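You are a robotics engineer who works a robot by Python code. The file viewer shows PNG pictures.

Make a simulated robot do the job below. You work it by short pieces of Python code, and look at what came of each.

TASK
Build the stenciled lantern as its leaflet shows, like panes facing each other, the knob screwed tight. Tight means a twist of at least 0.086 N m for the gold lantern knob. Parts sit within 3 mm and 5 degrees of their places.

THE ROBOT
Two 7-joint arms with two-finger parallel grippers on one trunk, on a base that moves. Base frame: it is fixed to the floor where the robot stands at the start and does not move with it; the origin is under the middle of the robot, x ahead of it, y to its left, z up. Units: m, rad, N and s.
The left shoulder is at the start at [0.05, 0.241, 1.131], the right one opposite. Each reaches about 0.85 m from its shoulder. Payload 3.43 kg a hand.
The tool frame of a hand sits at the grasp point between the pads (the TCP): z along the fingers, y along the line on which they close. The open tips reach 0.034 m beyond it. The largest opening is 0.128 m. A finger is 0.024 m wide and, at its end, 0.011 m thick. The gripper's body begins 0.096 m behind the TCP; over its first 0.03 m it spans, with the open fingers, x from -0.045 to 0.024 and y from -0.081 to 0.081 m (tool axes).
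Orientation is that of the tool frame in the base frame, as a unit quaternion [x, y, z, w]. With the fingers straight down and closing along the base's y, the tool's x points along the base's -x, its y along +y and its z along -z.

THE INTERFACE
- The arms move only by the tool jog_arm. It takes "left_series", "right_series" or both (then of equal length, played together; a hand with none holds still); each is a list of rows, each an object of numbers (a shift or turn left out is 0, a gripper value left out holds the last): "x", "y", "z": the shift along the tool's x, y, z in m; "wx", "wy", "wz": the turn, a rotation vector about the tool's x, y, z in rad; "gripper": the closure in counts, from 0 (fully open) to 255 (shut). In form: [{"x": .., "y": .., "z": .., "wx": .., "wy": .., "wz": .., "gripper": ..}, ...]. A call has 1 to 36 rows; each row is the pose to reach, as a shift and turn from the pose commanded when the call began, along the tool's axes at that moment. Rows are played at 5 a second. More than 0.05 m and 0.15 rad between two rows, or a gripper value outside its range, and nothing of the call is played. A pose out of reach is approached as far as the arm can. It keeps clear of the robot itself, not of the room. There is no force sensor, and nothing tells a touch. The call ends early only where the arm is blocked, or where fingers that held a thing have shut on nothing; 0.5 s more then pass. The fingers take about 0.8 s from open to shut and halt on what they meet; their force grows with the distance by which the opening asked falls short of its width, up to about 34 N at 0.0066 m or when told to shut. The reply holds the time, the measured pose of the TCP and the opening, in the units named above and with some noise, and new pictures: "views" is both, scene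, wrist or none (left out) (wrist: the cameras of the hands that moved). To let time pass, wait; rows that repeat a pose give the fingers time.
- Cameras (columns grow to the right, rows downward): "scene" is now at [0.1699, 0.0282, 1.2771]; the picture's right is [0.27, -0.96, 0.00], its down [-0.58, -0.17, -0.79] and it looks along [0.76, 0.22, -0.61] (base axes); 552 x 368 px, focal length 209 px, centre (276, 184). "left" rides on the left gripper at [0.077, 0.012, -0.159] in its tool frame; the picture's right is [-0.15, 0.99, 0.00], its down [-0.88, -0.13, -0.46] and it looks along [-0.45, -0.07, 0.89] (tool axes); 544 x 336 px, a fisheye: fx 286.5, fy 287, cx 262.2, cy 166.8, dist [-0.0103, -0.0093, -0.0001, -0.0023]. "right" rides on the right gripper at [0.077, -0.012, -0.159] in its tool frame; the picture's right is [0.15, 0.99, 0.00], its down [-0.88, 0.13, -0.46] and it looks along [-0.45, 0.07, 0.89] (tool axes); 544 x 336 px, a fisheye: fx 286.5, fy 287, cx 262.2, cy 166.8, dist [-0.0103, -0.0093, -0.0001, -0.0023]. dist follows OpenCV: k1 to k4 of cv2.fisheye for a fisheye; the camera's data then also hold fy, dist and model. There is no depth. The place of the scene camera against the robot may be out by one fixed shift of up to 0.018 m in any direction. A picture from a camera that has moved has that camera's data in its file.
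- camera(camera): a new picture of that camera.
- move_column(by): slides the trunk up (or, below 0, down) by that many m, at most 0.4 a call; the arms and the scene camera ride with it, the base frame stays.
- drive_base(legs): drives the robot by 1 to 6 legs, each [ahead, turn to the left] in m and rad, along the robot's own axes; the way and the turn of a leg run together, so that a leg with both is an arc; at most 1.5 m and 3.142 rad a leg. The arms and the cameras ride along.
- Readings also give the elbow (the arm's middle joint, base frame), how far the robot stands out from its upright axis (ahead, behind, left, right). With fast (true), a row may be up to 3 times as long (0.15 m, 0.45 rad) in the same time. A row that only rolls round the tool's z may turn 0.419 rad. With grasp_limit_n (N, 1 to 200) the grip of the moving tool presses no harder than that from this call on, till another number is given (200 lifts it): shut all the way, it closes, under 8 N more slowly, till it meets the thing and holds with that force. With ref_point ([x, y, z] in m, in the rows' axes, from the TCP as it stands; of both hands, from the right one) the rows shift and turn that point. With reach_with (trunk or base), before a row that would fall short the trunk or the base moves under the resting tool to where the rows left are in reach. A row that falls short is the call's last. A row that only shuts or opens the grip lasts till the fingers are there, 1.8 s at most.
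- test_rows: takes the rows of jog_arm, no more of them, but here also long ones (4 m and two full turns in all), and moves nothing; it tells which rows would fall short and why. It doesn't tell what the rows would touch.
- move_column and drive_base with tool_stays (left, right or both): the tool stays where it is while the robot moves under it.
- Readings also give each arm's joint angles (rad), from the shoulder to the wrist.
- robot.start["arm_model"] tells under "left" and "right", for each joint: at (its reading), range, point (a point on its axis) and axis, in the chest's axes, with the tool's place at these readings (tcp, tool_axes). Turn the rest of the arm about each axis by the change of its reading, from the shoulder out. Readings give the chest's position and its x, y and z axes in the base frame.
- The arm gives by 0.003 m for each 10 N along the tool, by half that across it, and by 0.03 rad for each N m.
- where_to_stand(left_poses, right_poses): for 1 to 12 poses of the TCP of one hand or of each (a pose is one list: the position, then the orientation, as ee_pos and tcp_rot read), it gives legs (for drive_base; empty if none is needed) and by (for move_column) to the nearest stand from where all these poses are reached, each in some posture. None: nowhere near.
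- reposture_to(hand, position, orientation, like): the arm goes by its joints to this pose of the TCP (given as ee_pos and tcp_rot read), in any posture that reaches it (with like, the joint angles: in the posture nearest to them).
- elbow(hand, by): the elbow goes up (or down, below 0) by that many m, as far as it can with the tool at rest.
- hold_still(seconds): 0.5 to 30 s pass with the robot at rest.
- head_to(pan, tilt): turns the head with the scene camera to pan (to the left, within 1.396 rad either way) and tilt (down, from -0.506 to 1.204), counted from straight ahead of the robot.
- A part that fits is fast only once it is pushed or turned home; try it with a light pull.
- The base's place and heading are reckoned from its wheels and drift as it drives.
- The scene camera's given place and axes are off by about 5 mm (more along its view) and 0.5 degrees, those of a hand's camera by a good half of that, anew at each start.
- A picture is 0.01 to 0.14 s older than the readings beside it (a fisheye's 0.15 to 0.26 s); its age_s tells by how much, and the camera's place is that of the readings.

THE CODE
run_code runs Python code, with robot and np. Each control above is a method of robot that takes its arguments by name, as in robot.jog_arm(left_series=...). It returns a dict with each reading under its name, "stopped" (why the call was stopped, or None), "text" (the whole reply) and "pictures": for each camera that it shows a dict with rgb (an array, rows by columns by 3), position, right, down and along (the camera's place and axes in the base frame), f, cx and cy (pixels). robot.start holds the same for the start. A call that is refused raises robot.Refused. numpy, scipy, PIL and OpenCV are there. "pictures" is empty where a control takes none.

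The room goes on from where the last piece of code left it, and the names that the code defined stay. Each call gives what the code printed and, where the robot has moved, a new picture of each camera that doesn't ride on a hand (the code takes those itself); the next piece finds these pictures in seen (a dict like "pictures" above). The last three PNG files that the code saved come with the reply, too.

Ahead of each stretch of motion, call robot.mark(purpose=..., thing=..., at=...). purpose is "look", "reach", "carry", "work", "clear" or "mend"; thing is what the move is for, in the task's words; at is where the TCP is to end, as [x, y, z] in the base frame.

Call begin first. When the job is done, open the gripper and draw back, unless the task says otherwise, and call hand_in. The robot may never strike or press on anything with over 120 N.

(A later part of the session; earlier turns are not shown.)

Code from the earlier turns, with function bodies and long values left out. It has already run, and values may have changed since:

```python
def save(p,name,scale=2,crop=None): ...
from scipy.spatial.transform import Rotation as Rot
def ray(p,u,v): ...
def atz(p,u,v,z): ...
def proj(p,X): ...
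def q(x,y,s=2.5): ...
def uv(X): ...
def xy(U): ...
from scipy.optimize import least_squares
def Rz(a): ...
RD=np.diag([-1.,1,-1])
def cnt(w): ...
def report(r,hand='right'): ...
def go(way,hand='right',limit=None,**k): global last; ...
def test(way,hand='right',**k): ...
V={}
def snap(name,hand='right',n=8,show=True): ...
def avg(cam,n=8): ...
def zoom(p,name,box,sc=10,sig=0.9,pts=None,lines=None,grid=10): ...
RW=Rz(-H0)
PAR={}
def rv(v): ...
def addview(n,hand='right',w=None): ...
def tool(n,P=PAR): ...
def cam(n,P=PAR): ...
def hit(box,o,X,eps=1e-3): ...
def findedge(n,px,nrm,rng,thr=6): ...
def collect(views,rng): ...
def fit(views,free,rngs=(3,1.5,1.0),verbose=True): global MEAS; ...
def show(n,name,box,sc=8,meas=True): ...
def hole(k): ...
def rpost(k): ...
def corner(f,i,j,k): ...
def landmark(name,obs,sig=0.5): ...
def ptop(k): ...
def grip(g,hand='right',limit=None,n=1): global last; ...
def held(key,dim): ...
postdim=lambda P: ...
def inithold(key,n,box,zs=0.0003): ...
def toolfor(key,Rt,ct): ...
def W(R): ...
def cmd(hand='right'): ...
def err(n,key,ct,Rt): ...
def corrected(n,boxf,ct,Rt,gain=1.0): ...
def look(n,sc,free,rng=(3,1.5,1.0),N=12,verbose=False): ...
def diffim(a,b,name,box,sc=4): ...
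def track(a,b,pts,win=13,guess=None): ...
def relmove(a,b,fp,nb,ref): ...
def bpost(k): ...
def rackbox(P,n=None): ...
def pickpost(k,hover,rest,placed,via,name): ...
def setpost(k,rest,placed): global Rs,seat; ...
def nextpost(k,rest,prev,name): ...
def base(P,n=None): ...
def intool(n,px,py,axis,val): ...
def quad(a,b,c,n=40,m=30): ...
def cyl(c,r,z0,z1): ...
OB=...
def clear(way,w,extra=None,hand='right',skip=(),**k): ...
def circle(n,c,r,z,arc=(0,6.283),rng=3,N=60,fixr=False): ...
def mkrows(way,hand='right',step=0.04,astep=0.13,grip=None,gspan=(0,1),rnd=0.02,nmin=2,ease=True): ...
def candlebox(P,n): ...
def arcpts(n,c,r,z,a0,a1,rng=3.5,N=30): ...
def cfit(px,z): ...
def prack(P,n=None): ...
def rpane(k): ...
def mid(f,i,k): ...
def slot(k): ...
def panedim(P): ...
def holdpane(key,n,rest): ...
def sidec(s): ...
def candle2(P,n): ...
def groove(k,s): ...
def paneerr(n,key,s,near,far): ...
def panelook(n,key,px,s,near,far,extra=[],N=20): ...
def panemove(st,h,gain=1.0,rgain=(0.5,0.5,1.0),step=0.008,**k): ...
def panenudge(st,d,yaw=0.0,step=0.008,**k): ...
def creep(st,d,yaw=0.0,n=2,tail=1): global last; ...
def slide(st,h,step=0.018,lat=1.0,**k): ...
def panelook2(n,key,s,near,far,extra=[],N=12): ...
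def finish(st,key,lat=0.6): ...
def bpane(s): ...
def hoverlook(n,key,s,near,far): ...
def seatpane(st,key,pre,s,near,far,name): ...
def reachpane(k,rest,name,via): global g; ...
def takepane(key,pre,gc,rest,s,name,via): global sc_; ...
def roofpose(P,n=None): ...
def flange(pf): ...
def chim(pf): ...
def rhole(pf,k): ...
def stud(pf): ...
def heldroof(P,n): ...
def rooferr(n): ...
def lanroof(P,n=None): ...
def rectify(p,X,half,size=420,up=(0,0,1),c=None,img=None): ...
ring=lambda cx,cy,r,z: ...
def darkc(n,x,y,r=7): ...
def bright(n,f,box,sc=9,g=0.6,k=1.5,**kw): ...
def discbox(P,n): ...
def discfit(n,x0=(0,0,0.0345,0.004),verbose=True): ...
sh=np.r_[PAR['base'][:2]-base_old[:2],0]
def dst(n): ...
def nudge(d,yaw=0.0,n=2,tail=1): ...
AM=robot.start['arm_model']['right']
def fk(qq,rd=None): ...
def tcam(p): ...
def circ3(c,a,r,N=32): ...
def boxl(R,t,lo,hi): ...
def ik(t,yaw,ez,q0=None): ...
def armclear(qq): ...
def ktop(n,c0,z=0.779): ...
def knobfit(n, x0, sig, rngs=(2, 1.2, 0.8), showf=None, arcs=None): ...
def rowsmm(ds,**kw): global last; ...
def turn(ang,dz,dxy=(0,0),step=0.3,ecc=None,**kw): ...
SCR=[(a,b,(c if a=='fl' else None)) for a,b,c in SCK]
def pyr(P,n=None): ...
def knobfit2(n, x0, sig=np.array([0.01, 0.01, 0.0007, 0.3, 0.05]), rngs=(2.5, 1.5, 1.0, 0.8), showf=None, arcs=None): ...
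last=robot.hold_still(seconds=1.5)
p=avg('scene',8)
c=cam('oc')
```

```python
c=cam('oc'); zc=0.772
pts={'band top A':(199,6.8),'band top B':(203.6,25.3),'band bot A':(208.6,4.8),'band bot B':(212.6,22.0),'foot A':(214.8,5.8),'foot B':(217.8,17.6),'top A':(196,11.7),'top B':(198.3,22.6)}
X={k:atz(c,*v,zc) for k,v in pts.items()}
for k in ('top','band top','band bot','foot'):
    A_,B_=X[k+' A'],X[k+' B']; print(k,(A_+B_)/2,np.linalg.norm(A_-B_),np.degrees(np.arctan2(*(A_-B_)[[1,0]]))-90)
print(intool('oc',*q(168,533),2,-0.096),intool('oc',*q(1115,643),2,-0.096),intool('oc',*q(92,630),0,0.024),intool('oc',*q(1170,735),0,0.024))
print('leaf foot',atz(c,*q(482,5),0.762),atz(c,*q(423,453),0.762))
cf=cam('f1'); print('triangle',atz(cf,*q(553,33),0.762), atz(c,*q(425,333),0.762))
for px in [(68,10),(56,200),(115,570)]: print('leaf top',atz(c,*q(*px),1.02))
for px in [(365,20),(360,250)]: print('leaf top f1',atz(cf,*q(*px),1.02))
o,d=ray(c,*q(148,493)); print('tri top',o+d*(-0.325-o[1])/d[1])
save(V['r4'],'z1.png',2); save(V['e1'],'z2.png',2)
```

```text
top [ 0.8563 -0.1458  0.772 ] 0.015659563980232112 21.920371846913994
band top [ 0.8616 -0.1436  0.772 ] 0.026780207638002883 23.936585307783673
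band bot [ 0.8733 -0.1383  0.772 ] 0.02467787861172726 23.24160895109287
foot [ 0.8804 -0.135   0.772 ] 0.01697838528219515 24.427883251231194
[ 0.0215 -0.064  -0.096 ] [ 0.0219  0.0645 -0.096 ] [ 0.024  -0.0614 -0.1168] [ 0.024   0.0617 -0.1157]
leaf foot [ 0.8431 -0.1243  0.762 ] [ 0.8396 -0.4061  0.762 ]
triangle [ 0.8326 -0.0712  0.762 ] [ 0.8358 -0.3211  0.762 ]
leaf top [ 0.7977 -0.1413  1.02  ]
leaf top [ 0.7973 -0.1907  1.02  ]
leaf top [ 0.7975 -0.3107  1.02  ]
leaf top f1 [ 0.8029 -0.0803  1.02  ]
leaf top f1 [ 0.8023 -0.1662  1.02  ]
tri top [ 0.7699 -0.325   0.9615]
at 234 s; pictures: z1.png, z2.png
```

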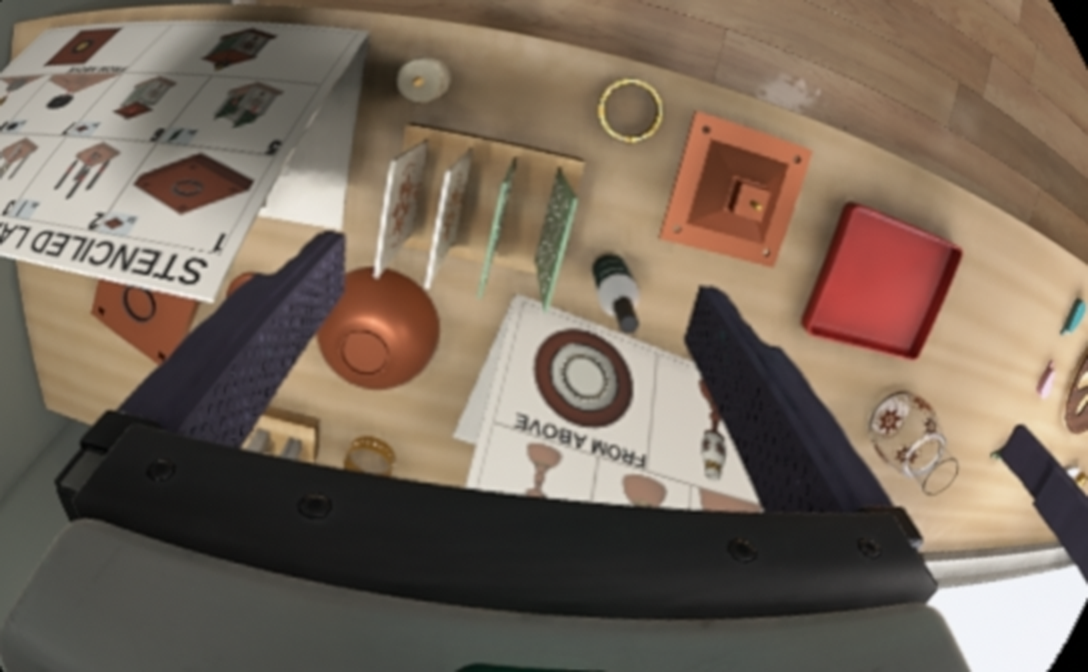

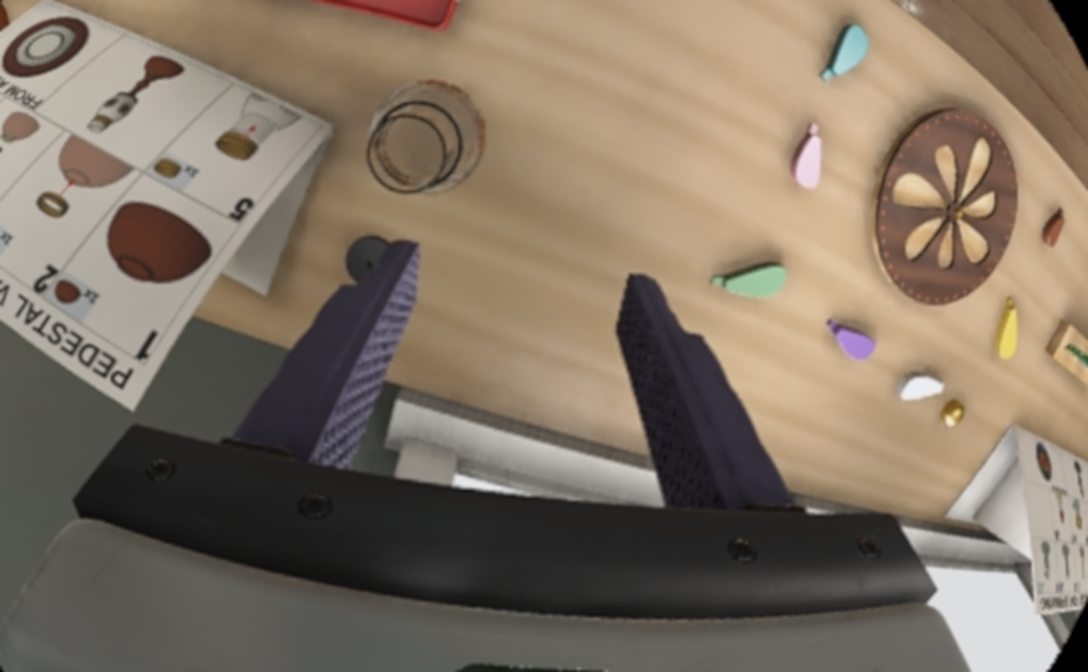

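```python
PAR['base']=np.array([0.9582,-0.2266,-0.440])
R,cc=lanroof(PAR); g=np.linspace(-.064,.064,33)
OB['roof']=np.array([cc+R@np.array([x,y,z]) for x in g for y in g if max(abs(x),abs(y))>0.055 for z in (0,0.006)]+list(ring(cc[0],cc[1],0.026,0.959))+[[cc[0],cc[1],0.968]])
OB['tri']=np.array([[0.836+(0.770-0.836)*s,v,0.762+0.2*s] for s in np.linspace(0,1,50) for v in (-0.071,-0.323)])
OB['ltop']=np.array([[0.7984+(v+0.409)*0.0238,v,1.02] for v in np.arange(-0.409,0.016,0.003)])
KB=np.array([0.8675,-0.141,0.772]); ka=np.radians(23.5)
def HB(w):
    B={'body':([-.045,-.065,-.15],[.024,.065,-.096]),'cam':([.05,-.012-.02,-.205],[.105,-.012+.02,-.147])}
    for s in (1,-1):
        for th,z1 in ((.011,.034),(.02,0.006)): ys=sorted([s*w/2,s*(w/2+th)]); B['f%d%d'%(s,th*1000)]=([-.012,ys[0],-.1],[.012,ys[1],z1])
    return B
def hclear(t,R,w,names=('roof','leaf','ltop','tri','stick','posts')):
    out={}
    for nm in names:
        L=(OB[nm]-t)@R; ds={k:np.linalg.norm(np.maximum(0,np.maximum(np.array(lo)-L,L-np.array(hi))),axis=1).min() for k,(lo,hi) in HB(w).items()}
        ds['neck']=np.hypot(np.maximum(0,np.hypot(L[:,0],L[:,1])-0.037),np.maximum(0,np.maximum(-0.2-L[:,2],L[:,2]+0.15))).min()
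        ds['wrist']=(np.linalg.norm(L-[0,0,-0.236],axis=1)-0.038).min()
        k=min(ds,key=ds.get); out[nm]=(round(float(ds[k])*1000),k)
    return out
def Rk(roll,pitch,az=ka): return Rz(az-np.pi)@RD@rv([roll,0,0])@rv([0,pitch,0])
for roll in (6,9,12,15,18):
  for pitch in (0,3,6):
    for sgn in (1,-1):
        R=Rk(sgn*np.radians(roll),-np.radians(pitch))
        if R[1,2]>0: continue
        for dx in (0,0.003):
            t=KB-R@[dx,0,0.029]; print(sgn*roll,pitch,dx,(-R[:,2]).round(2),hclear(t,R,0.036,('roof','ltop','leaf','tri','stick')))
```

```text
-6 0 0 [-0.04  0.1   0.99] {'roof': (1, 'body'), 'ltop': (15, 'wrist'), 'leaf': (14, 'wrist'), 'tri': (16, 'body'), 'stick': (47, 'f-111')}
-6 0 0.003 [-0.04  0.1   0.99] {'roof': (3, 'body'), 'ltop': (13, 'wrist'), 'leaf': (11, 'wrist'), 'tri': (16, 'body'), 'stick': (50, 'f-111')}
-6 3 0 [0.01 0.12 0.99] {'roof': (0, 'body'), 'ltop': (27, 'wrist'), 'leaf': (26, 'wrist'), 'tri': (16, 'body'), 'stick': (45, 'body')}
-6 3 0.003 [0.01 0.12 0.99] {'roof': (0, 'body'), 'ltop': (25, 'wrist'), 'leaf': (23, 'wrist'), 'tri': (16, 'body'), 'stick': (48, 'body')}
-6 6 0 [0.05 0.14 0.99] {'roof': (0, 'body'), 'ltop': (40, 'wrist'), 'leaf': (38, 'wrist'), 'tri': (18, 'body'), 'stick': (38, 'body')}
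-6 6 0.003 [0.05 0.14 0.99] {'roof': (0, 'body'), 'ltop': (37, 'wrist'), 'leaf': (35, 'wrist'), 'tri': (17, 'body'), 'stick': (41, 'body')}
-9 0 0 [-0.06  0.14  0.99] {'roof': (6, 'body'), 'ltop': (9, 'wrist'), 'leaf': (8, 'wrist'), 'tri': (8, 'body'), 'stick': (47, 'f-111')}
-9 0 0.003 [-0.06  0.14  0.99] {'roof': (8, 'body'), 'ltop': (7, 'wrist'), 'leaf': (5, 'wrist'), 'tri': (8, 'body'), 'stick': (50, 'f-111')}
-9 3 0 [-0.01  0.16  0.99] {'roof': (2, 'body'), 'ltop': (21, 'wrist'), 'leaf': (20, 'wrist'), 'tri': (9, 'body'), 'stick': (45, 'body')}
-9 3 0.003 [-0.01  0.16  0.99] {'roof': (4, 'body'), 'ltop': (19, 'wrist'), 'leaf': (17, 'wrist'), 'tri': (9, 'body'), 'stick': (48, 'body')}
-9 6 0 [0.03 0.18 0.98] {'roof': (0, 'body'), 'ltop': (34, 'wrist'), 'leaf': (32, 'wrist'), 'tri': (12, 'body'), 'stick': (38, 'body')}
-9 6 0.003 [0.03 0.18 0.98] {'roof': (0, 'body'), 'ltop': (31, 'wrist'), 'leaf': (29, 'wrist'), 'tri': (10, 'body'), 'stick': (41, 'body')}
-12 0 0 [-0.08  0.19  0.98] {'roof': (11, 'body'), 'ltop': (3, 'wrist'), 'leaf': (2, 'wrist'), 'tri': (1, 'body'), 'stick': (47, 'f-111')}
-12 0 0.003 [-0.08  0.19  0.98] {'roof': (13, 'body'), 'ltop': (0, 'wrist'), 'leaf': (-1, 'wrist'), 'tri': (0, 'body'), 'stick': (50, 'f-111')}
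-12 3 0 [-0.03  0.21  0.98] {'roof': (7, 'body'), 'ltop': (15, 'wrist'), 'leaf': (14, 'wrist'), 'tri': (2, 'body'), 'stick': (45, 'body')}
-12 3 0.003 [-0.03  0.21  0.98] {'roof': (9, 'body'), 'ltop': (13, 'wrist'), 'leaf': (11, 'wrist'), 'tri': (2, 'body'), 'stick': (48, 'body')}
-12 6 0 [0.01 0.23 0.97] {'roof': (3, 'body'), 'ltop': (28, 'wrist'), 'leaf': (26, 'wrist'), 'tri': (7, 'body'), 'stick': (38, 'body')}
-12 6 0.003 [0.01 0.23 0.97] {'roof': (4, 'body'), 'ltop': (25, 'wrist'), 'leaf': (23, 'wrist'), 'tri': (4, 'body'), 'stick': (41, 'body')}
-15 0 0 [-0.1   0.24  0.97] {'roof': (16, 'body'), 'ltop': (-3, 'wrist'), 'leaf': (-5, 'wrist'), 'tri': (0, 'body'), 'stick': (47, 'f-111')}
-15 0 0.003 [-0.1   0.24  0.97] {'roof': (18, 'body'), 'ltop': (-6, 'wrist'), 'leaf': (-7, 'wrist'), 'tri': (0, 'body'), 'stick': (50, 'f-111')}
-15 3 0 [-0.06  0.26  0.96] {'roof': (12, 'body'), 'ltop': (9, 'wrist'), 'leaf': (7, 'wrist'), 'tri': (0, 'body'), 'stick': (45, 'body')}
-15 3 0.003 [-0.06  0.26  0.96] {'roof': (14, 'body'), 'ltop': (6, 'wrist'), 'leaf': (5, 'wrist'), 'tri': (0, 'body'), 'stick': (48, 'body')}
-15 6 0 [-0.01  0.28  0.96] {'roof': (8, 'body'), 'ltop': (22, 'wrist'), 'leaf': (20, 'wrist'), 'tri': (5, 'body'), 'stick': (38, 'body')}
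-15 6 0.003 [-0.01  0.28  0.96] {'roof': (9, 'body'), 'ltop': (19, 'wrist'), 'leaf': (17, 'wrist'), 'tri': (2, 'body'), 'stick': (41, 'body')}
-18 0 0 [-0.12  0.28  0.95] {'roof': (22, 'body'), 'ltop': (-9, 'wrist'), 'leaf': (-11, 'wrist'), 'tri': (0, 'body'), 'stick': (47, 'f-111')}
-18 0 0.003 [-0.12  0.28  0.95] {'roof': (24, 'body'), 'ltop': (-12, 'wrist'), 'leaf': (-14, 'wrist'), 'tri': (0, 'body'), 'stick': (50, 'f-111')}
-18 3 0 [-0.08  0.3   0.95] {'roof': (17, 'body'), 'ltop': (3, 'wrist'), 'leaf': (1, 'wrist'), 'tri': (0, 'body'), 'stick': (45, 'body')}
-18 3 0.003 [-0.08  0.3   0.95] {'roof': (19, 'body'), 'ltop': (0, 'wrist'), 'leaf': (-1, 'wrist'), 'tri': (0, 'body'), 'stick': (48, 'cam')}
-18 6 0 [-0.03  0.32  0.95] {'roof': (13, 'body'), 'ltop': (16, 'wrist'), 'leaf': (14, 'wrist'), 'tri': (4, 'body'), 'stick': (38, 'body')}
-18 6 0.003 [-0.03  0.32  0.95] {'roof': (15, 'body'), 'ltop': (13, 'wrist'), 'leaf': (11, 'wrist'), 'tri': (2, 'body'), 'stick': (41, 'body')}
at 234 s; pictures: none, as the robot has not moved
```

```python
def ikR(t,Rt,ez=None,q0=None,wq=0.0):
    q0=np.array(q0 if q0 is not None else last['right_joint angles'],float); rg=np.array(AM['range']); q0=np.clip(q0,rg[:,0]+1e-3,rg[:,1]-1e-3)
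    def f(x):
        P,A,tt,R=fk(x); return np.r_[(tt-t)*1000,Rot.from_matrix(R@Rt.T).as_rotvec()*300,0 if ez is None else (P[3][2]-ez)*100,wq*(x-q0)]
    s=least_squares(f,q0,bounds=(rg[:,0],rg[:,1])); return s.x,np.abs(s.fun[:6]).max()
for az in (0,5,10,15,19):
    best=[]
    for roll in (0,-2,-4,-6,-8):
        for pitch in (0,1.5,3):
            for dx in (0,0.002):
                R=Rk(np.radians(roll),-np.radians(pitch),np.radians(az)); t=KB-R@[dx,0,0.027]; h=hclear(t,R,0.04,('roof','ltop','tri','stick')); best.append((min(v[0] for v in h.values()),roll,pitch,dx,h))
    best.sort(key=lambda b:-b[0]); print(az); [print('  ',b) for b in best[:3]]
R=Rk(np.radians(-4),0,np.radians(10)); t=KB-R@[0,0,0.027]
for ez in (1.2,1.23,1.25,1.27,1.29,1.31):
    x,e=ikR(t,R,ez); print(x.round(2),round(e,2),*armclear(x))
```

```text
0
   (16, -8, 0, 0.002, {'roof': (16, 'body'), 'ltop': (23, 'wrist'), 'tri': (24, 'body'), 'stick': (34, 'body')})
   (14, -6, 0, 0.002, {'roof': (14, 'body'), 'ltop': (24, 'wrist'), 'tri': (25, 'body'), 'stick': (34, 'body')})
   (14, -8, 0, 0, {'roof': (14, 'body'), 'ltop': (25, 'wrist'), 'tri': (26, 'body'), 'stick': (32, 'body')})
5
   (13, -8, 0, 0.002, {'roof': (13, 'body'), 'ltop': (20, 'wrist'), 'tri': (18, 'body'), 'stick': (39, 'f-120')})
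   (11, -6, 0, 0.002, {'roof': (11, 'body'), 'ltop': (21, 'wrist'), 'tri': (19, 'body'), 'stick': (39, 'body')})
   (11, -8, 0, 0, {'roof': (11, 'body'), 'ltop': (22, 'wrist'), 'tri': (20, 'body'), 'stick': (37, 'f-120')})
10
   (10, -8, 0, 0.002, {'roof': (10, 'body'), 'ltop': (17, 'wrist'), 'tri': (11, 'body'), 'stick': (42, 'f-111')})
   (9, -8, 0, 0, {'roof': (9, 'body'), 'ltop': (19, 'wrist'), 'tri': (13, 'body'), 'stick': (40, 'f-111')})
   (8, -6, 0, 0.002, {'roof': (8, 'body'), 'ltop': (19, 'wrist'), 'tri': (13, 'body'), 'stick': (42, 'f-111')})
15
   (7, -8, 0, 0, {'roof': (7, 'body'), 'ltop': (16, 'wrist'), 'tri': (8, 'body'), 'stick': (43, 'f-111')})
   (6, -6, 0, 0.002, {'roof': (6, 'body'), 'ltop': (17, 'wrist'), 'tri': (10, 'body'), 'stick': (45, 'f-111')})
   (6, -8, 0, 0.002, {'roof': (8, 'body'), 'ltop': (14, 'wrist'), 'tri': (6, 'body'), 'stick': (45, 'f-111')})
19
   (7, -8, 0, 0.002, {'roof': (7, 'body'), 'ltop': (12, 'wrist'), 'tri': (8, 'body'), 'stick': (47, 'f-111')})
   (6, -8, 0, 0, {'roof': (6, 'body'), 'ltop': (13, 'wrist'), 'tri': (8, 'body'), 'stick': (45, 'f-111')})
   (5, -8, 1.5, 0.002, {'roof': (5, 'body'), 'ltop': (18, 'wrist'), 'tri': (8, 'body'), 'stick': (47, 'f-111')})
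[ 1.76  1.89 -2.4   1.98 -1.98  1.06  0.91] 0.0 elbow [ 0.725 -0.331  1.2  ] forearm axis-leaf 0.055 at 0.033
[ 1.38  1.8  -2.13  1.98 -1.92  0.94  0.97] 0.0 elbow [ 0.746 -0.318  1.23 ] forearm axis-leaf 0.058 at 0.016
[ 0.96  1.76 -1.78  1.98 -1.89  0.84  1.01] 0.0 elbow [ 0.761 -0.305  1.25 ] forearm axis-leaf 0.059 at 0.012
[ 0.41  1.77 -1.32  1.98 -1.85  0.74  1.05] 0.0 elbow [ 0.776 -0.288  1.27 ] forearm axis-leaf 0.059 at 0.003
[-0.08  1.82 -0.92  1.98 -1.81  0.62  1.1 ] 0.0 elbow [ 0.793 -0.264  1.29 ] forearm axis-leaf 0.059 at 0.0
[-0.43  1.92 -0.68  1.98 -1.77  0.48  1.16] 0.0 elbow [ 0.811 -0.231  1.31 ] forearm axis-leaf 0.059 at 0.0
at 234 s; pictures: none, as the robot has not moved
```

```python
print('left',uv(last['left_ee_pos']),uv(last['left_elbow']))
c4=cam('r4')
for nm,px in {'ring':(630,110),'ring r':(662,112),'rack1':(406,124),'rack2':(584,160),'rack3':(560,275),'tray1':(850,203),'tray2':(805,330),'edge1':(600,40),'edge2':(850,112),'glue':(610,272)}.items(): print(nm,atz(c4,px[0]/2,px[1]/2,0.765)+sh)
def Rlean(psi,el,camup=False):
    z=np.array([np.cos(psi)*np.cos(el),np.sin(psi)*np.cos(el),-np.sin(el)]); x=np.array([-np.cos(psi)*np.sin(el),-np.sin(psi)*np.sin(el),-np.cos(el)])
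    if camup: x=-x
    return np.c_[x,np.cross(z,x),z]
Pf=np.array([0.70,0.42,0.776])
for psi in (20,35,50):
    print('psi',psi); x=np.array(last['right_joint angles']); x[6]=-1.5
    x,e=ikR(np.array([0.75,0.3,1.05]),Rlean(np.radians(psi),np.pi/2),None,x,0.3)
    for el in (90,75,60,45,30,15,0):
        R=Rlean(np.radians(psi),np.radians(el)); x,e=ikR(Pf-0.027*R[:,2],R,None,x,0.3); print('  ',el,x.round(2),round(e,2),*armclear(x))
    R=W(Rlean(np.radians(psi),0.05)); print(robot.where_to_stand(right_poses=[list(map(float,np.r_[xy(Pf)-0.027*R[:,2],Rot.from_matrix(R).as_quat()]))])['text'])
```

```text
left [0.3909 0.5592 1.1268] [0.1017 0.4937 1.3962]
ring [0.6837 0.2596 0.765 ]
ring r [0.6781 0.2886 0.765 ]
rack1 [0.7352 0.0651 0.765 ]
rack2 [0.7384 0.2294 0.765 ]
rack3 [0.8526 0.2323 0.765 ]
tray1 [0.7079 0.5101 0.765 ]
tray2 [0.8565 0.513  0.765 ]
edge1 [0.6277 0.2194 0.765 ]
edge2 [0.6185 0.4776 0.765 ]
glue [0.8396 0.2793 0.765 ]
psi 20
   90 [ 1.22  0.1  -1.65  1.05 -1.82  1.3  -1.65] 0.0 elbow [0.758 0.137 1.123] forearm axis-leaf 0.197 at 0.254
   75 [ 1.24  0.09 -1.77  1.26 -2.1   1.32 -1.34] 0.0 elbow [0.758 0.139 1.126] forearm axis-leaf 0.202 at 0.254
   60 [ 1.23  0.02 -1.89  1.35 -2.35  1.41 -1.08] 0.0 elbow [0.741 0.152 1.12 ] forearm axis-leaf 0.215 at 0.254
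   45 [ 1.18 -0.09 -2.03  1.32 -2.55  1.54 -0.9 ] 0.0 elbow [0.709 0.167 1.106] forearm axis-leaf 0.234 at 0.254
   30 [ 1.09 -0.22 -2.18  1.17 -2.71  1.67 -0.78] 0.0 elbow [0.667 0.177 1.082] forearm axis-leaf 0.251 at 0.254
   15 [ 0.93 -0.36 -2.34  0.89 -2.85  1.74 -0.72] 0.0 elbow [0.613 0.173 1.049] forearm axis-leaf 0.261 at 0.254
   0 [ 0.85 -0.4  -2.57  0.76 -2.86  1.81 -0.62] 16.38 elbow [0.593 0.164 1.033] forearm axis-leaf 0.256 at 0.254
legs: []
by: -0.2
psi 35
   90 [ 1.22  0.1  -1.65  1.05 -1.82  1.3  -1.91] 0.0 elbow [0.758 0.137 1.123] forearm axis-leaf 0.197 at 0.254
   75 [ 1.22  0.15 -1.74  1.34 -2.14  1.27 -1.58] 0.0 elbow [0.77  0.124 1.121] forearm axis-leaf 0.184 at 0.254
   60 [ 1.19  0.14 -1.85  1.49 -2.47  1.33 -1.3 ] 0.0 elbow [0.765 0.123 1.111] forearm axis-leaf 0.179 at 0.254
   45 [ 1.14  0.08 -1.98  1.52 -2.77  1.46 -1.08] 0.0 elbow [0.747 0.13  1.093] forearm axis-leaf 0.182 at 0.254
   30 [ 1.16 -0.09 -2.27  1.43 -2.86  1.57 -0.79] 0.0 elbow [0.709 0.162 1.097] forearm axis-leaf 0.22 at 0.254
   15 [ 1.09 -0.28 -2.54  1.22 -2.86  1.69 -0.58] 0.0 elbow [0.654 0.181 1.079] forearm axis-leaf 0.25 at 0.254
   0 [ 1.   -0.36 -2.57  1.03 -2.86  1.8  -0.6 ] 28.02 elbow [0.622 0.179 1.061] forearm axis-leaf 0.261 at 0.254
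legs: []
by: -0.2
psi 50
   90 [ 1.22  0.1  -1.65  1.05 -1.82  1.31 -2.17] 0.0 elbow [0.758 0.137 1.123] forearm axis-leaf 0.197 at 0.254
   75 [ 1.2   0.21 -1.72  1.39 -2.16  1.22 -1.85] 0.0 elbow [0.781 0.109 1.117] forearm axis-leaf 0.166 at 0.254
   60 [ 1.14  0.26 -1.79  1.59 -2.56  1.23 -1.56] 0.0 elbow [0.786 0.091 1.1  ] forearm axis-leaf 0.14 at 0.254
   45 [ 1.21  0.2  -2.07  1.66 -2.86  1.27 -1.17] 0.0 elbow [0.779 0.109 1.112] forearm axis-leaf 0.155 at 0.254
   30 [ 1.38 -0.14 -2.57  1.6  -2.86  1.38 -0.59] 2.14 elbow [0.714 0.184 1.155] forearm axis-leaf 0.244 at 0.254
   15 [ 1.26 -0.24 -2.57  1.45 -2.86  1.6  -0.59] 30.44 elbow [0.68  0.191 1.122] forearm axis-leaf 0.257 at 0.254
   0 [ 1.17 -0.31 -2.57  1.32 -2.86  1.75 -0.59] 59.51 elbow [0.653 0.193 1.101] forearm axis-leaf 0.267 at 0.254
legs: []
by: -0.1
at 234 s; pictures: scene
```

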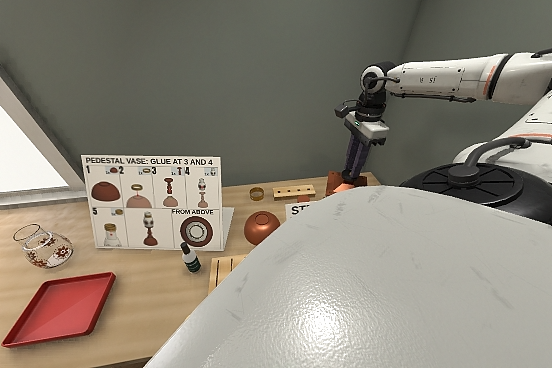

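```python
RA=Rk(np.radians(-8),0,0.0); tA=KB-RA@[0.001,0,0.027]; print(tA)
def pathclear(way,w,names=('roof','ltop','leaf','tri','stick'),skipfirst=0,**k):
    rows,poses=mkrows(way,**{**k,'step':k.get('step',.04)/2,'astep':k.get('astep',.13)/2}); out={}
    for p,R in poses[skipfirst:]:
        for nm,v in hclear(uv(p),RW@R,w,names).items():
            if v[0]<out.get(nm,(99,))[0]: out[nm]=(*v,uv(p).round(3).tolist())
    print(out)
c0=cmd()[0]
way=[((c0[0],c0[1],1.025),-1.55,0.02),((0.89,-0.14,1.02),W(Rk(np.radians(-4),0,0.15))),((0.876,-0.134,0.95),W(RA)),((0.873,-0.134,0.87),W(RA),0.025)]
r=test(way); pathclear(way,0.042,skipfirst=4)
robot.mark(purpose='mend',thing='gold lantern knob (fallen on the table)',at=list(map(float,xy(tA))))
if 'every row' in r['text']:
    go(way,grip=cnt(0.042),gspan=(0.1,0.6),limit=200)
    snap('p1',n=12); addview('p1'); print(tool('p1')); print(*armclear(last['right_joint angles']))
```

```text
[ 0.8665 -0.1372  0.7987]
20 every row is in reach
{'roof': (22, 'f111', [0.943, -0.208, 1.024]), 'ltop': (21, 'body', [0.873, -0.134, 0.881]), 'leaf': (20, 'body', [0.874, -0.134, 0.898]), 'stick': (40, 'f-120', [0.874, -0.134, 0.898]), 'tri': (54, 'body', [0.873, -0.134, 0.871])}
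t 238.1 stop None tcp [ 0.8739 -0.1342  0.8692] ypr [ 3.1387  0.0005 -0.1399] w 0.0406 
   elbow [ 0.7485 -0.3125  1.2776] q [0.81, 1.854, -1.433, 2.079, -1.766, 1.079, 1.155] chest [0.3432 0.0519 1.23  ]
p1 cam-tcp [ 0.8736 -0.1345  0.8689] [ 3.1399 -0.0015 -0.1397] cmd [ 0.873 -0.134  0.87 ] [ 3.1416  0.     -0.1396]
(array([[ 1.    , -0.0017,  0.0015],
       [-0.0015, -0.9903, -0.1393],
       [ 0.0017,  0.1393, -0.9903]]), array([ 0.8737, -0.1344,  0.8691]))
elbow [ 0.749 -0.311  1.279] forearm axis-leaf 0.106 at 0.0
at 238 s; pictures: scene, p1.png
```

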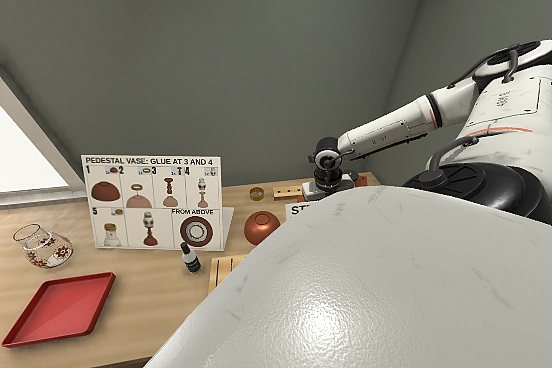

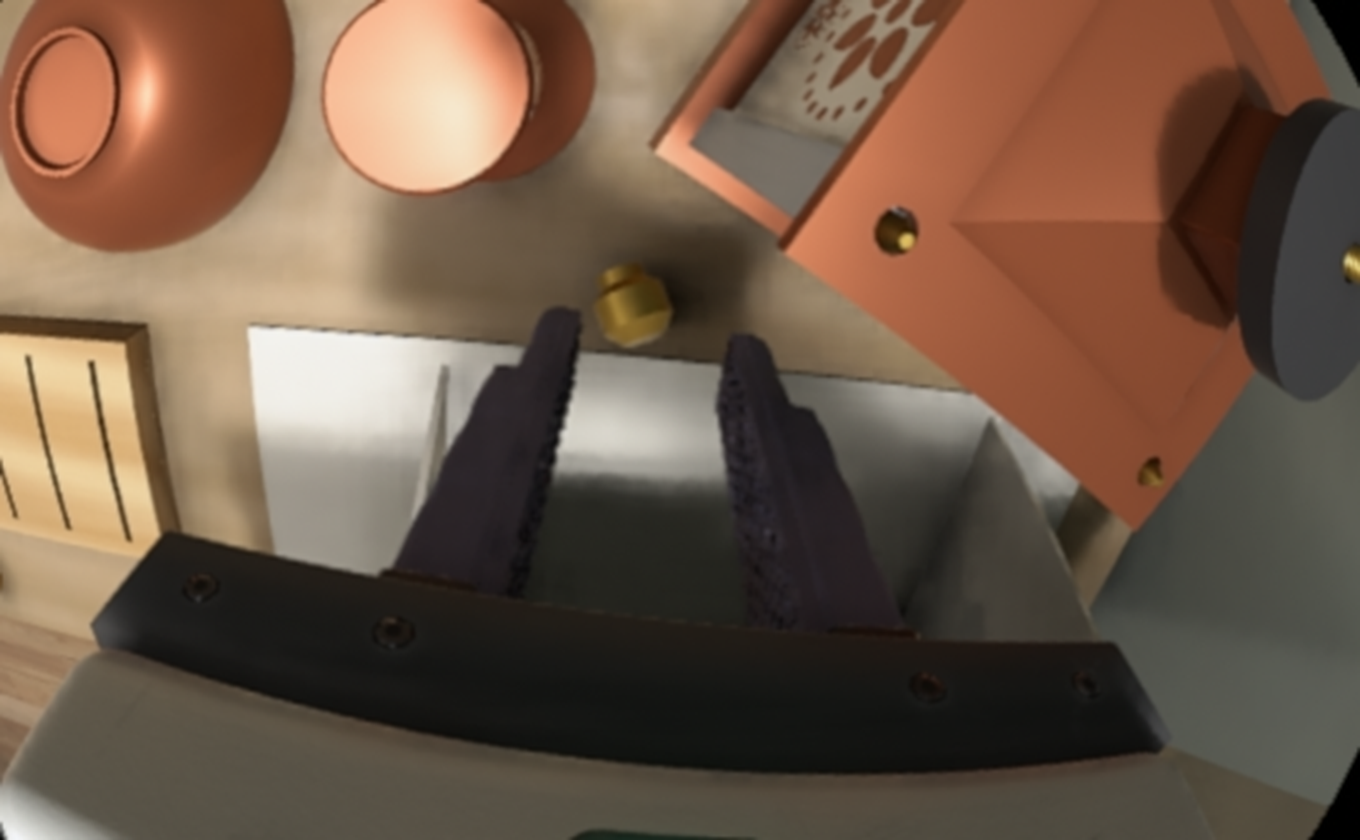

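```python
KP=np.array([-0.0122,0.0078,0.0062,0.01305,0.0148,0.0085,0.0115])  # a_top,r_top,half band,r,a_foot,r_foot,a_foot top
def krings(k): return [(k[0],k[1]),(-k[2],k[3]),(k[2],k[3]),(k[4],k[5])]
def kprof(k): return np.array([k[0],-k[2],k[2],k[2]+.002,k[4]]),np.array([k[1],k[3],k[3],k[5],k[5]])
def kframe(ax):
    ax=ax/np.linalg.norm(ax); e1=np.cross(ax,[.13,.97,.21]); e1/=np.linalg.norm(e1); return e1,np.cross(ax,e1),ax
def kcurves(C,ax,k,o):
    e1,e2,ax=kframe(ax); out=[]; rs=krings(k)
    th=np.linspace(0,2*np.pi,40,endpoint=False); D=np.cos(th)[:,None]*e1+np.sin(th)[:,None]*e2; T=np.cross(ax,D)
    X=[C+a*ax+r*D for a,r in rs]; TT=[T]*len(rs)
    oa=(o-C)@ax; orr=(o-C)-oa*ax; rho=np.linalg.norm(orr); f1=orr/rho; f2=np.cross(ax,f1)
    for (a0,r0),(a1,r1) in [(rs[0],rs[1]),(rs[1],rs[2]),((k[6],k[5]),rs[3])]:
        cs=np.clip((r0+(r1-r0)/(a1-a0)*(oa-a0))/rho,-1,1); sn=np.sqrt(1-cs*cs)
        for s in (1,-1):
            d=cs*f1+s*sn*f2; A_=C+a0*ax+r0*d; B_=C+a1*ax+r1*d; ts=np.linspace(.2,.8,4)[:,None]
            X.append(A_+ts*(B_-A_) if sn>0.05 else np.tile(C,(4,1))); TT.append(np.tile((B_-A_)/np.linalg.norm(B_-A_),(4,1)))
    return np.vstack(X),np.vstack(TT)
def kvis(X,C,ax,k,o):
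    pa,pr=kprof(k); d=o-X; d/=np.linalg.norm(d,axis=1)[:,None]; Q=X[:,None]+d[:,None]*np.linspace(0.0008,0.035,60)[None,:,None]-C
    a=Q@ax; r=np.linalg.norm(Q-a[...,None]*ax,axis=2); return ~((a>pa[0])&(a<pa[-1])&(r<np.interp(a,pa,pr)-2e-5)).any(1)
def kfit(ns,C,ax,sC=(.01,.01,.01),sax=(1,1,1),sk=1e-6,rngs=(3,2,1.2,0.8),showf=None,intoolf=False,muC=None,muax=None):
    global KP
    ns=[ns] if isinstance(ns,str) else ns
    x=np.r_[C,np.array(ax)/np.linalg.norm(ax),KP]; mu=x.copy(); sg=np.r_[sC,sax,np.ones(7)*sk]
    if muC is not None: mu[:3]=muC
    if muax is not None: mu[3:6]=muax
    cams={n:cam(n) for n in ns}
    def pose(x,n):
        C,ax=x[:3],x[3:6]/np.linalg.norm(x[3:6])
        if intoolf: R,t=tool(n); return t+R@C,R@ax
        return C,ax
    def pn(x,n):
        c=cams[n]; X,T=kcurves(*pose(x,n),x[6:],c['position']); px=proj(c,X); tg=proj(c,X+1e-4*T)-px; tg/=np.linalg.norm(tg,axis=1)[:,None]+1e-12; return X,px,np.c_[-tg[:,1],tg[:,0]]
    for rng in rngs:
        M={}
        for n in ns:
            X,px,nr=pn(x,n); o=cams[n]['position']; ok=kvis(X,*pose(x,n),x[6:],o); vs=ok.copy()
            R,t=tool(n); w=V[n]['w']/2-0.0004
            for s in (1,-1):
                ys=sorted([s*w,s*(w+.014)]); b=(R,t,np.array([-.0115,ys[0],-.1]),np.array([.0115,ys[1],.034])); ok&=~hit(b,o,X+0.02*(X-o),0.002)
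            idx=np.where(ok)[0]; m,k=findedge(n,px[idx],nr[idx],rng,thr=5); M[n]=(idx[k],m[k],nr[idx][k],vs)
        def f(x):
            out=[]
            for n in ns:
                idx,m,nr,_=M[n]; _,px,_=pn(x,n); e=((px[idx]-m)*nr).sum(1)/0.3; out.append(np.sign(e)*np.sqrt(np.log1p(e*e))*0.7)
            return np.r_[np.concatenate(out),(x-mu)/sg,(np.linalg.norm(x[3:6])-1)*100]
        s=least_squares(f,x,x_scale=np.r_[[.001]*3,[.05]*3,np.ones(7)*min(.001,np.max(sk))]); x=s.x
    sd=np.sqrt(np.diag(np.linalg.inv(s.jac.T@s.jac))); KP=x[6:].copy(); n=ns[-1]; C,ax=pose(x,n); R,t=tool(n)
    print(n,'C',C,'+-',(sd[:3]*1000).round(1),'ax',ax.round(3),'+-',sd[3:6].round(3),'| tool C',(R.T@(C-t)*1000).round(2),'ax',(R.T@ax).round(3),'foot',(R.T@(C+KP[4]*ax-t)*1000).round(2),'n',len(M[n][0]),'res',np.median(np.abs(s.fun[:-14])).round(2))
    if np.max(sk)>1e-5: print('  shape',(KP*1000).round(2),(sd[6:]*1000).round(2))
    if showf:
        X,px,nr=pn(x,n); cx,cy=proj(cams[n],C)[0]; h=0.021/np.linalg.norm(C-cams[n]['position'])*287
        Ls=[np.array([p_-.3*np.array([v[1],-v[0]]),p_+.3*np.array([v[1],-v[0]])]) for p_,v in zip(px[M[n][3]],nr[M[n][3]])]+[(np.array([p_-[.12,0],p_+[.12,0]]),(255,0,0)) for p_ in M[n][1]]
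        bright(n,showf,(cx-h,cy-h,cx+h,cy+h),int(480/h),g=0.7,k=1.3,sig=0.85,lines=Ls)
    return C,ax
C,ax=kfit(['oc','p1'],KB,[np.cos(ka),np.sin(ka),0],sC=(.01,.01,.0005),sax=(1,1,.01),sk=0.001)
C,ax=kfit('p1',C,ax,sC=(.01,.01,.0003),sax=(1,1,.005),sk=0.0007,showf='z1.png',muC=KB,muax=[np.cos(ka),np.sin(ka),0])
bright('p1','z2.png',(230,98,278,146),20,g=0.7,k=1.3,sig=0.85)
c=cam('p1'); print('roof corner',atz(c,*q(790,243),0.9157),atz(c,*q(1137,530),0.9157))
R,cc=lanroof(PAR); print([(cc+R@np.array([-.0638,sy*.0638,0.0056])) for sy in (1,-1)])
```

```text
p1 C [ 0.8669 -0.1414  0.7721] +- [0.1 0.1 0.4] ax [0.9   0.436 0.009] +- [0.01  0.009 0.008] | tool C [-6.96 -6.49 97.  ] ax [ 0.899 -0.432 -0.068] foot [  6.24 -12.84  95.99] n 86 res 0.4
  shape [-12.32   7.33   7.22  12.47  14.69   8.49  11.49] [0.28 0.47 0.11 0.12 0.14 0.11 1.  ]
p1 C [ 0.8668 -0.1416  0.772 ] +- [0.2 0.1 0.3] ax [0.907 0.422 0.002] +- [0.01  0.011 0.005] | tool C [-7.05 -6.35 97.11] ax [ 0.906 -0.419 -0.059] foot [  6.3  -12.52  96.24] n 91 res 0.39
  shape [-11.73   7.75   7.13  12.63  14.73   8.7   11.49] [0.36 0.56 0.16 0.16 0.16 0.15 0.7 ]
roof corner [ 0.9291 -0.1426  0.9157] [ 0.8735 -0.2596  0.9157]
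[array([ 0.9281, -0.1417,  0.9157]), array([ 0.874 , -0.2573,  0.9152])]
at 238 s; pictures: z1.png, z2.png
```

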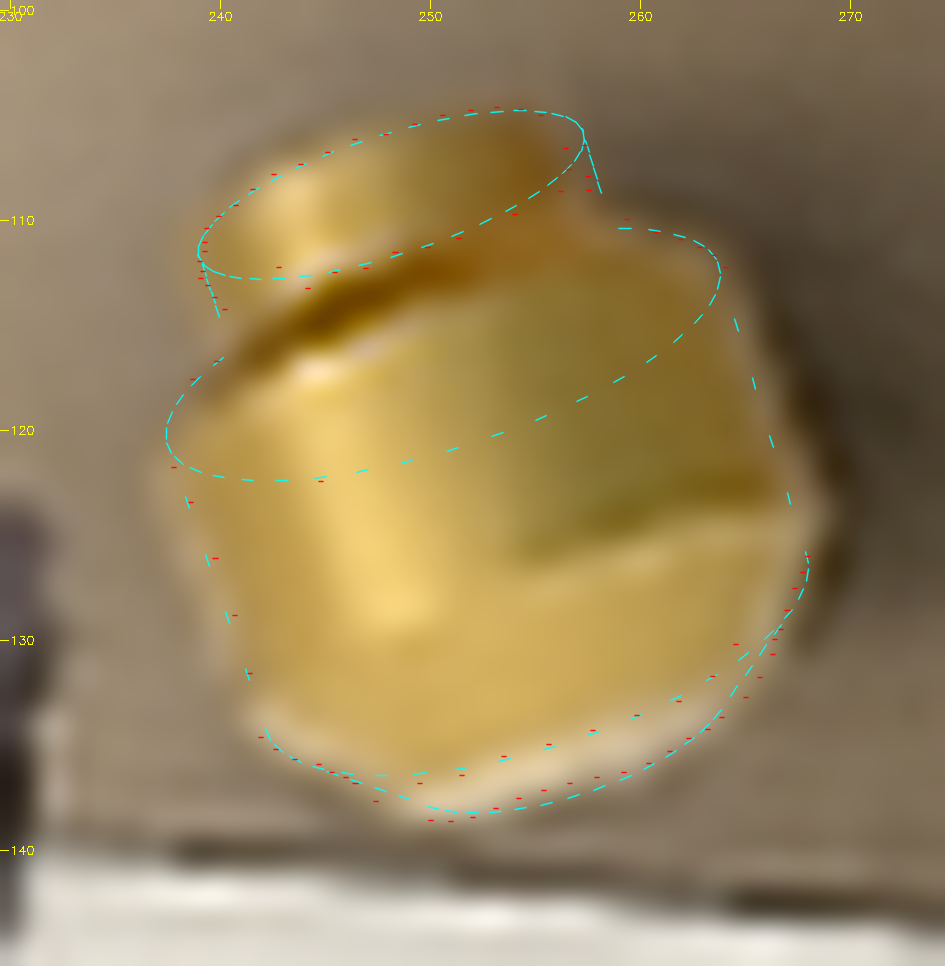

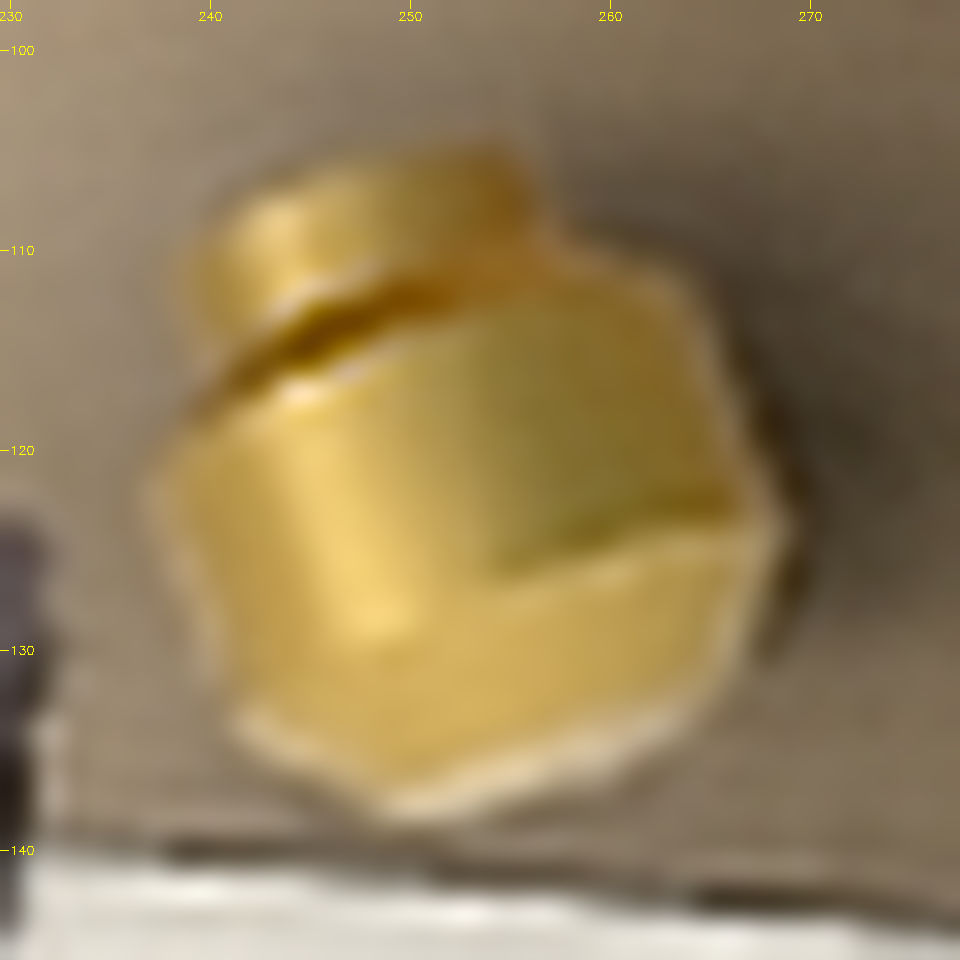

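```python
KP=np.array([-0.0122,0.0078,0.0062,0.01305,0.0165,0.0088,0.0115])
e=np.radians(30); ax0=[np.cos(ka)*np.cos(e),np.sin(ka)*np.cos(e),-np.sin(e)]
C,ax=kfit(['oc','p1'],[0.8675,-0.1415,0.7735],ax0,sC=(.01,.01,.002),sax=(1,1,1),sk=0.001,showf='z1.png')
print(np.degrees(np.arcsin(-ax[2])),np.degrees(np.arctan2(ax[1],ax[0])))
kfit('oc',C,ax,sC=(.01,.01,.001),showf='z2.png')
C5,ax5=kfit('n5',[0.0047,0,0.021],[0,0,1],sC=(.01,.01,.004),intoolf=True,showf='z3.png')
```

```text
p1 C [ 0.867  -0.1414  0.7731] +- [0.2 0.1 0.5] ax [ 0.76   0.404 -0.51 ] +- [0.01  0.007 0.011] | tool C [-6.84 -6.38 96.03] ax [ 0.758 -0.472  0.45 ] foot [  4.66 -13.54 102.85] n 116 res 0.38
  shape [-12.24   7.49   6.07  13.26  15.17   8.18  11.5 ] [0.13 0.18 0.08 0.12 0.16 0.12 1.  ]
30.650393524509933 27.986641617508955
oc C [ 0.867  -0.1413  0.7725] +- [0.2 0.1 0.9] ax [ 0.769  0.418 -0.484] +- [0.012 0.011 0.014] | tool C [ 90.73 -88.15 230.04] ax [0.377 0.788 0.487] foot [ 96.46 -76.2  237.43] n 115 res 0.43
n5 C [ 0.8824 -0.4427  0.7749] +- [0.3 0.1 0.7] ax [ 0.03  -0.016 -0.999] +- [0.011 0.013 0.01 ] | tool C [ 4.19 -0.13 21.61] ax [-0.014  0.029  0.999] foot [ 3.98  0.31 36.77] n 69 res 0.45
at 238 s; pictures: z1.png, z2.png, z3.png
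```

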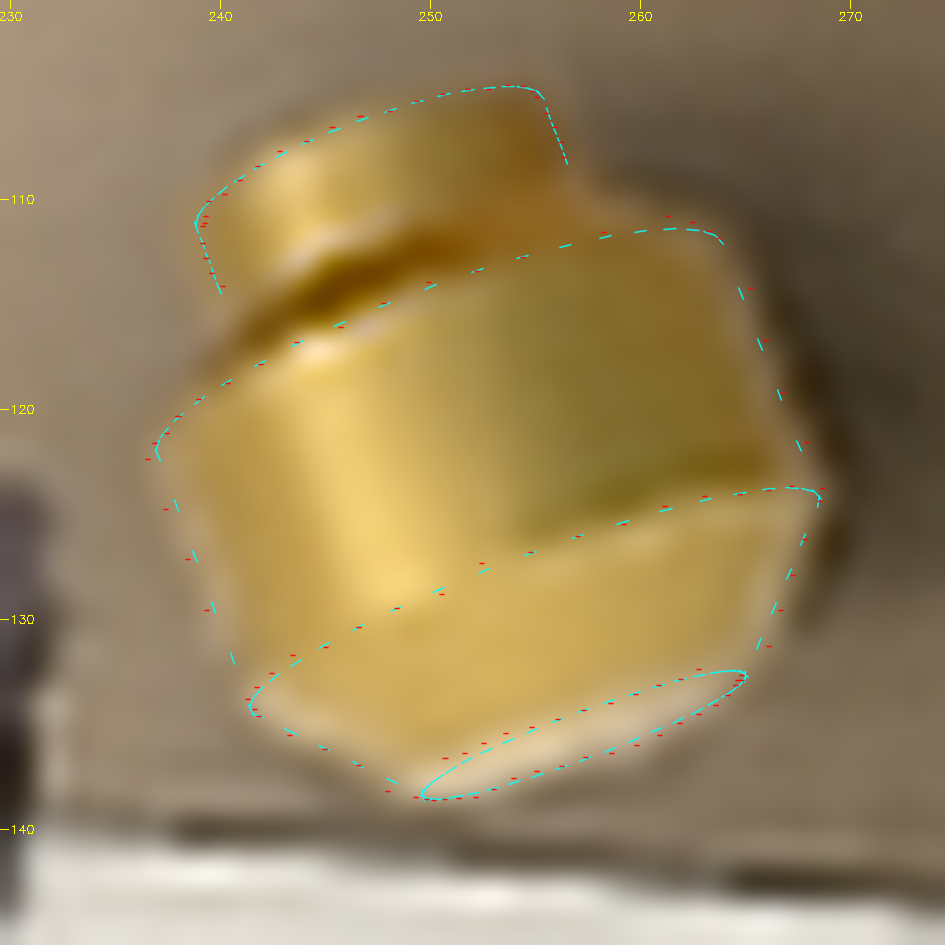

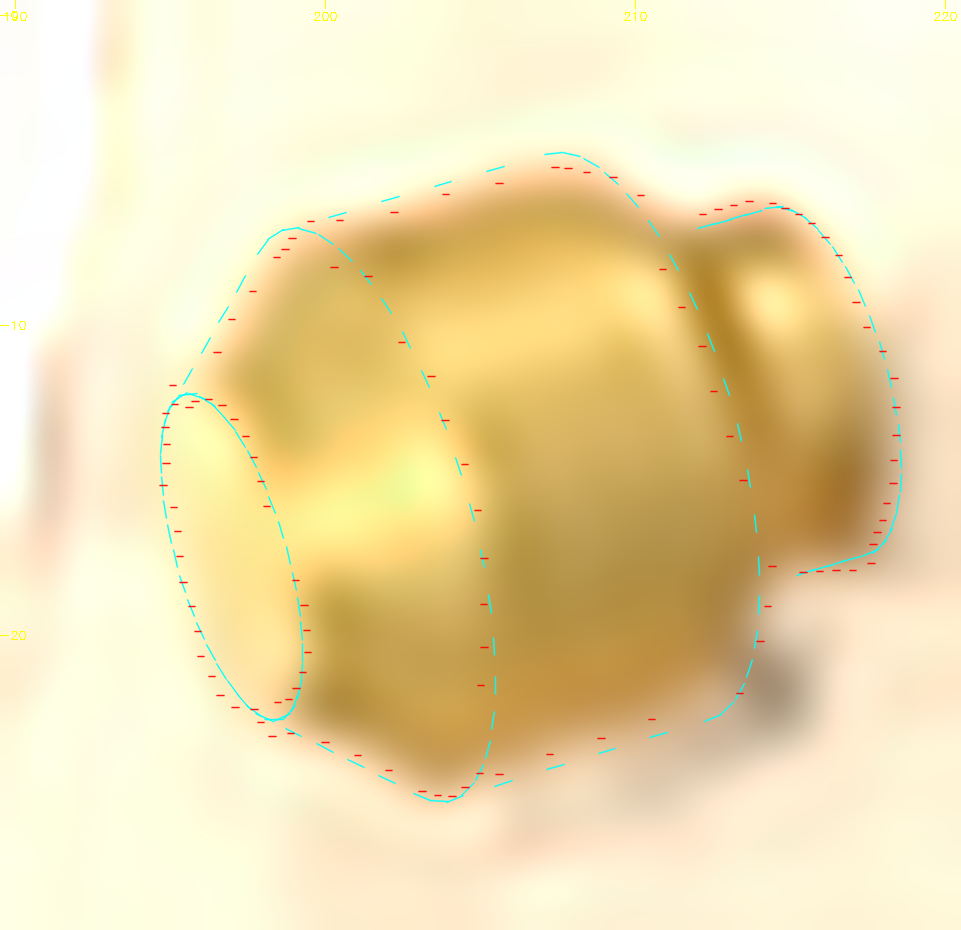

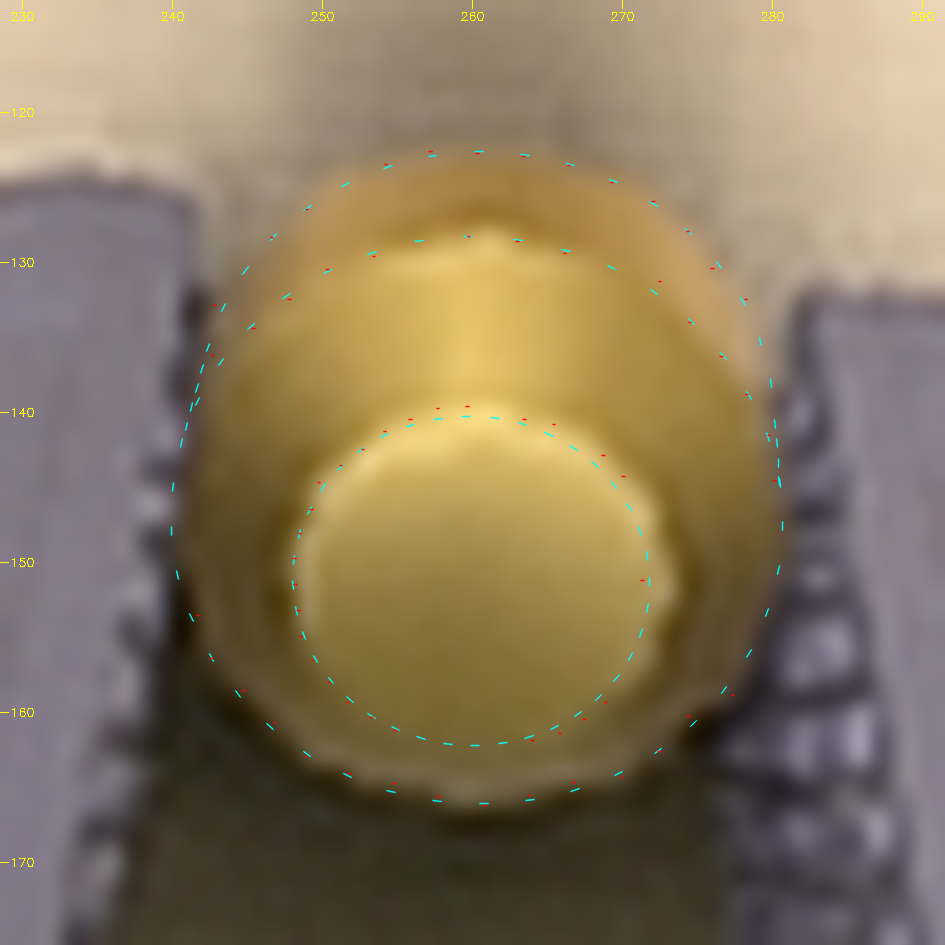

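```python
KP=np.array([-0.0121,0.0078,0.0061,0.01315,0.0152,0.0083,0.0115])
KB=np.array([0.867,-0.1414,0.7733]); KA=np.array([0.762,0.406,-0.504]); tA=KB-RA@[0.0,0,0.027]; print(tA)
way=[(tA+[0.0005,0.002,0.025],W(RA)),(tA+[-0.0004,0.0003,0.0005],W(RA),0.012)]
r=test(way); pathclear(way,0.042)
go(way,step=0.02,rnd=0.008)
snap('p2',n=12,show=True); addview('p2'); print(tool('p2')[1]); print(*armclear(last['right_joint angles']))
C,ax=kfit('p2',KB,KA,sC=(.01,.01,.0005),sax=(.02,.02,.02),showf='z1.png')
```

```text
[ 0.867  -0.1376  0.8   ]
6 every row is in reach
{'roof': (14, 'body', [0.867, -0.137, 0.806]), 'ltop': (23, 'body', [0.872, -0.134, 0.861]), 'leaf': (21, 'body', [0.872, -0.134, 0.861]), 'tri': (26, 'body', [0.867, -0.137, 0.801]), 'stick': (33, 'body', [0.867, -0.137, 0.801])}
t 239.7 stop None tcp [ 0.8672 -0.1381  0.8005] ypr [ 3.1387  0.0002 -0.1379] w 0.0406 
   elbow [ 0.7735 -0.2914  1.2497] q [0.719, 1.721, -1.539, 1.976, -1.894, 0.915, 1.246] chest [0.3441 0.0501 1.2299]
p2 cam-tcp [ 0.868  -0.1384  0.7997] [ 3.1403 -0.001  -0.1395] cmd [ 0.8666 -0.1373  0.8005] [ 3.1416  0.     -0.1396]
[ 0.8676 -0.1382  0.8001]
elbow [ 0.775 -0.294  1.25 ] forearm axis-leaf 0.062 at 0.007
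p2 C [ 0.8682 -0.1413  0.7733] +- [0.2 0.1 0.4] ax [ 0.763  0.383 -0.52 ] +- [0.008 0.007 0.008] | tool C [ 0.55 -0.73 26.93] ax [ 0.762 -0.453  0.463] foot [12.13 -7.61 33.97] n 102 res 0.44
at 240 s; pictures: scene, p2.png, z1.png
```

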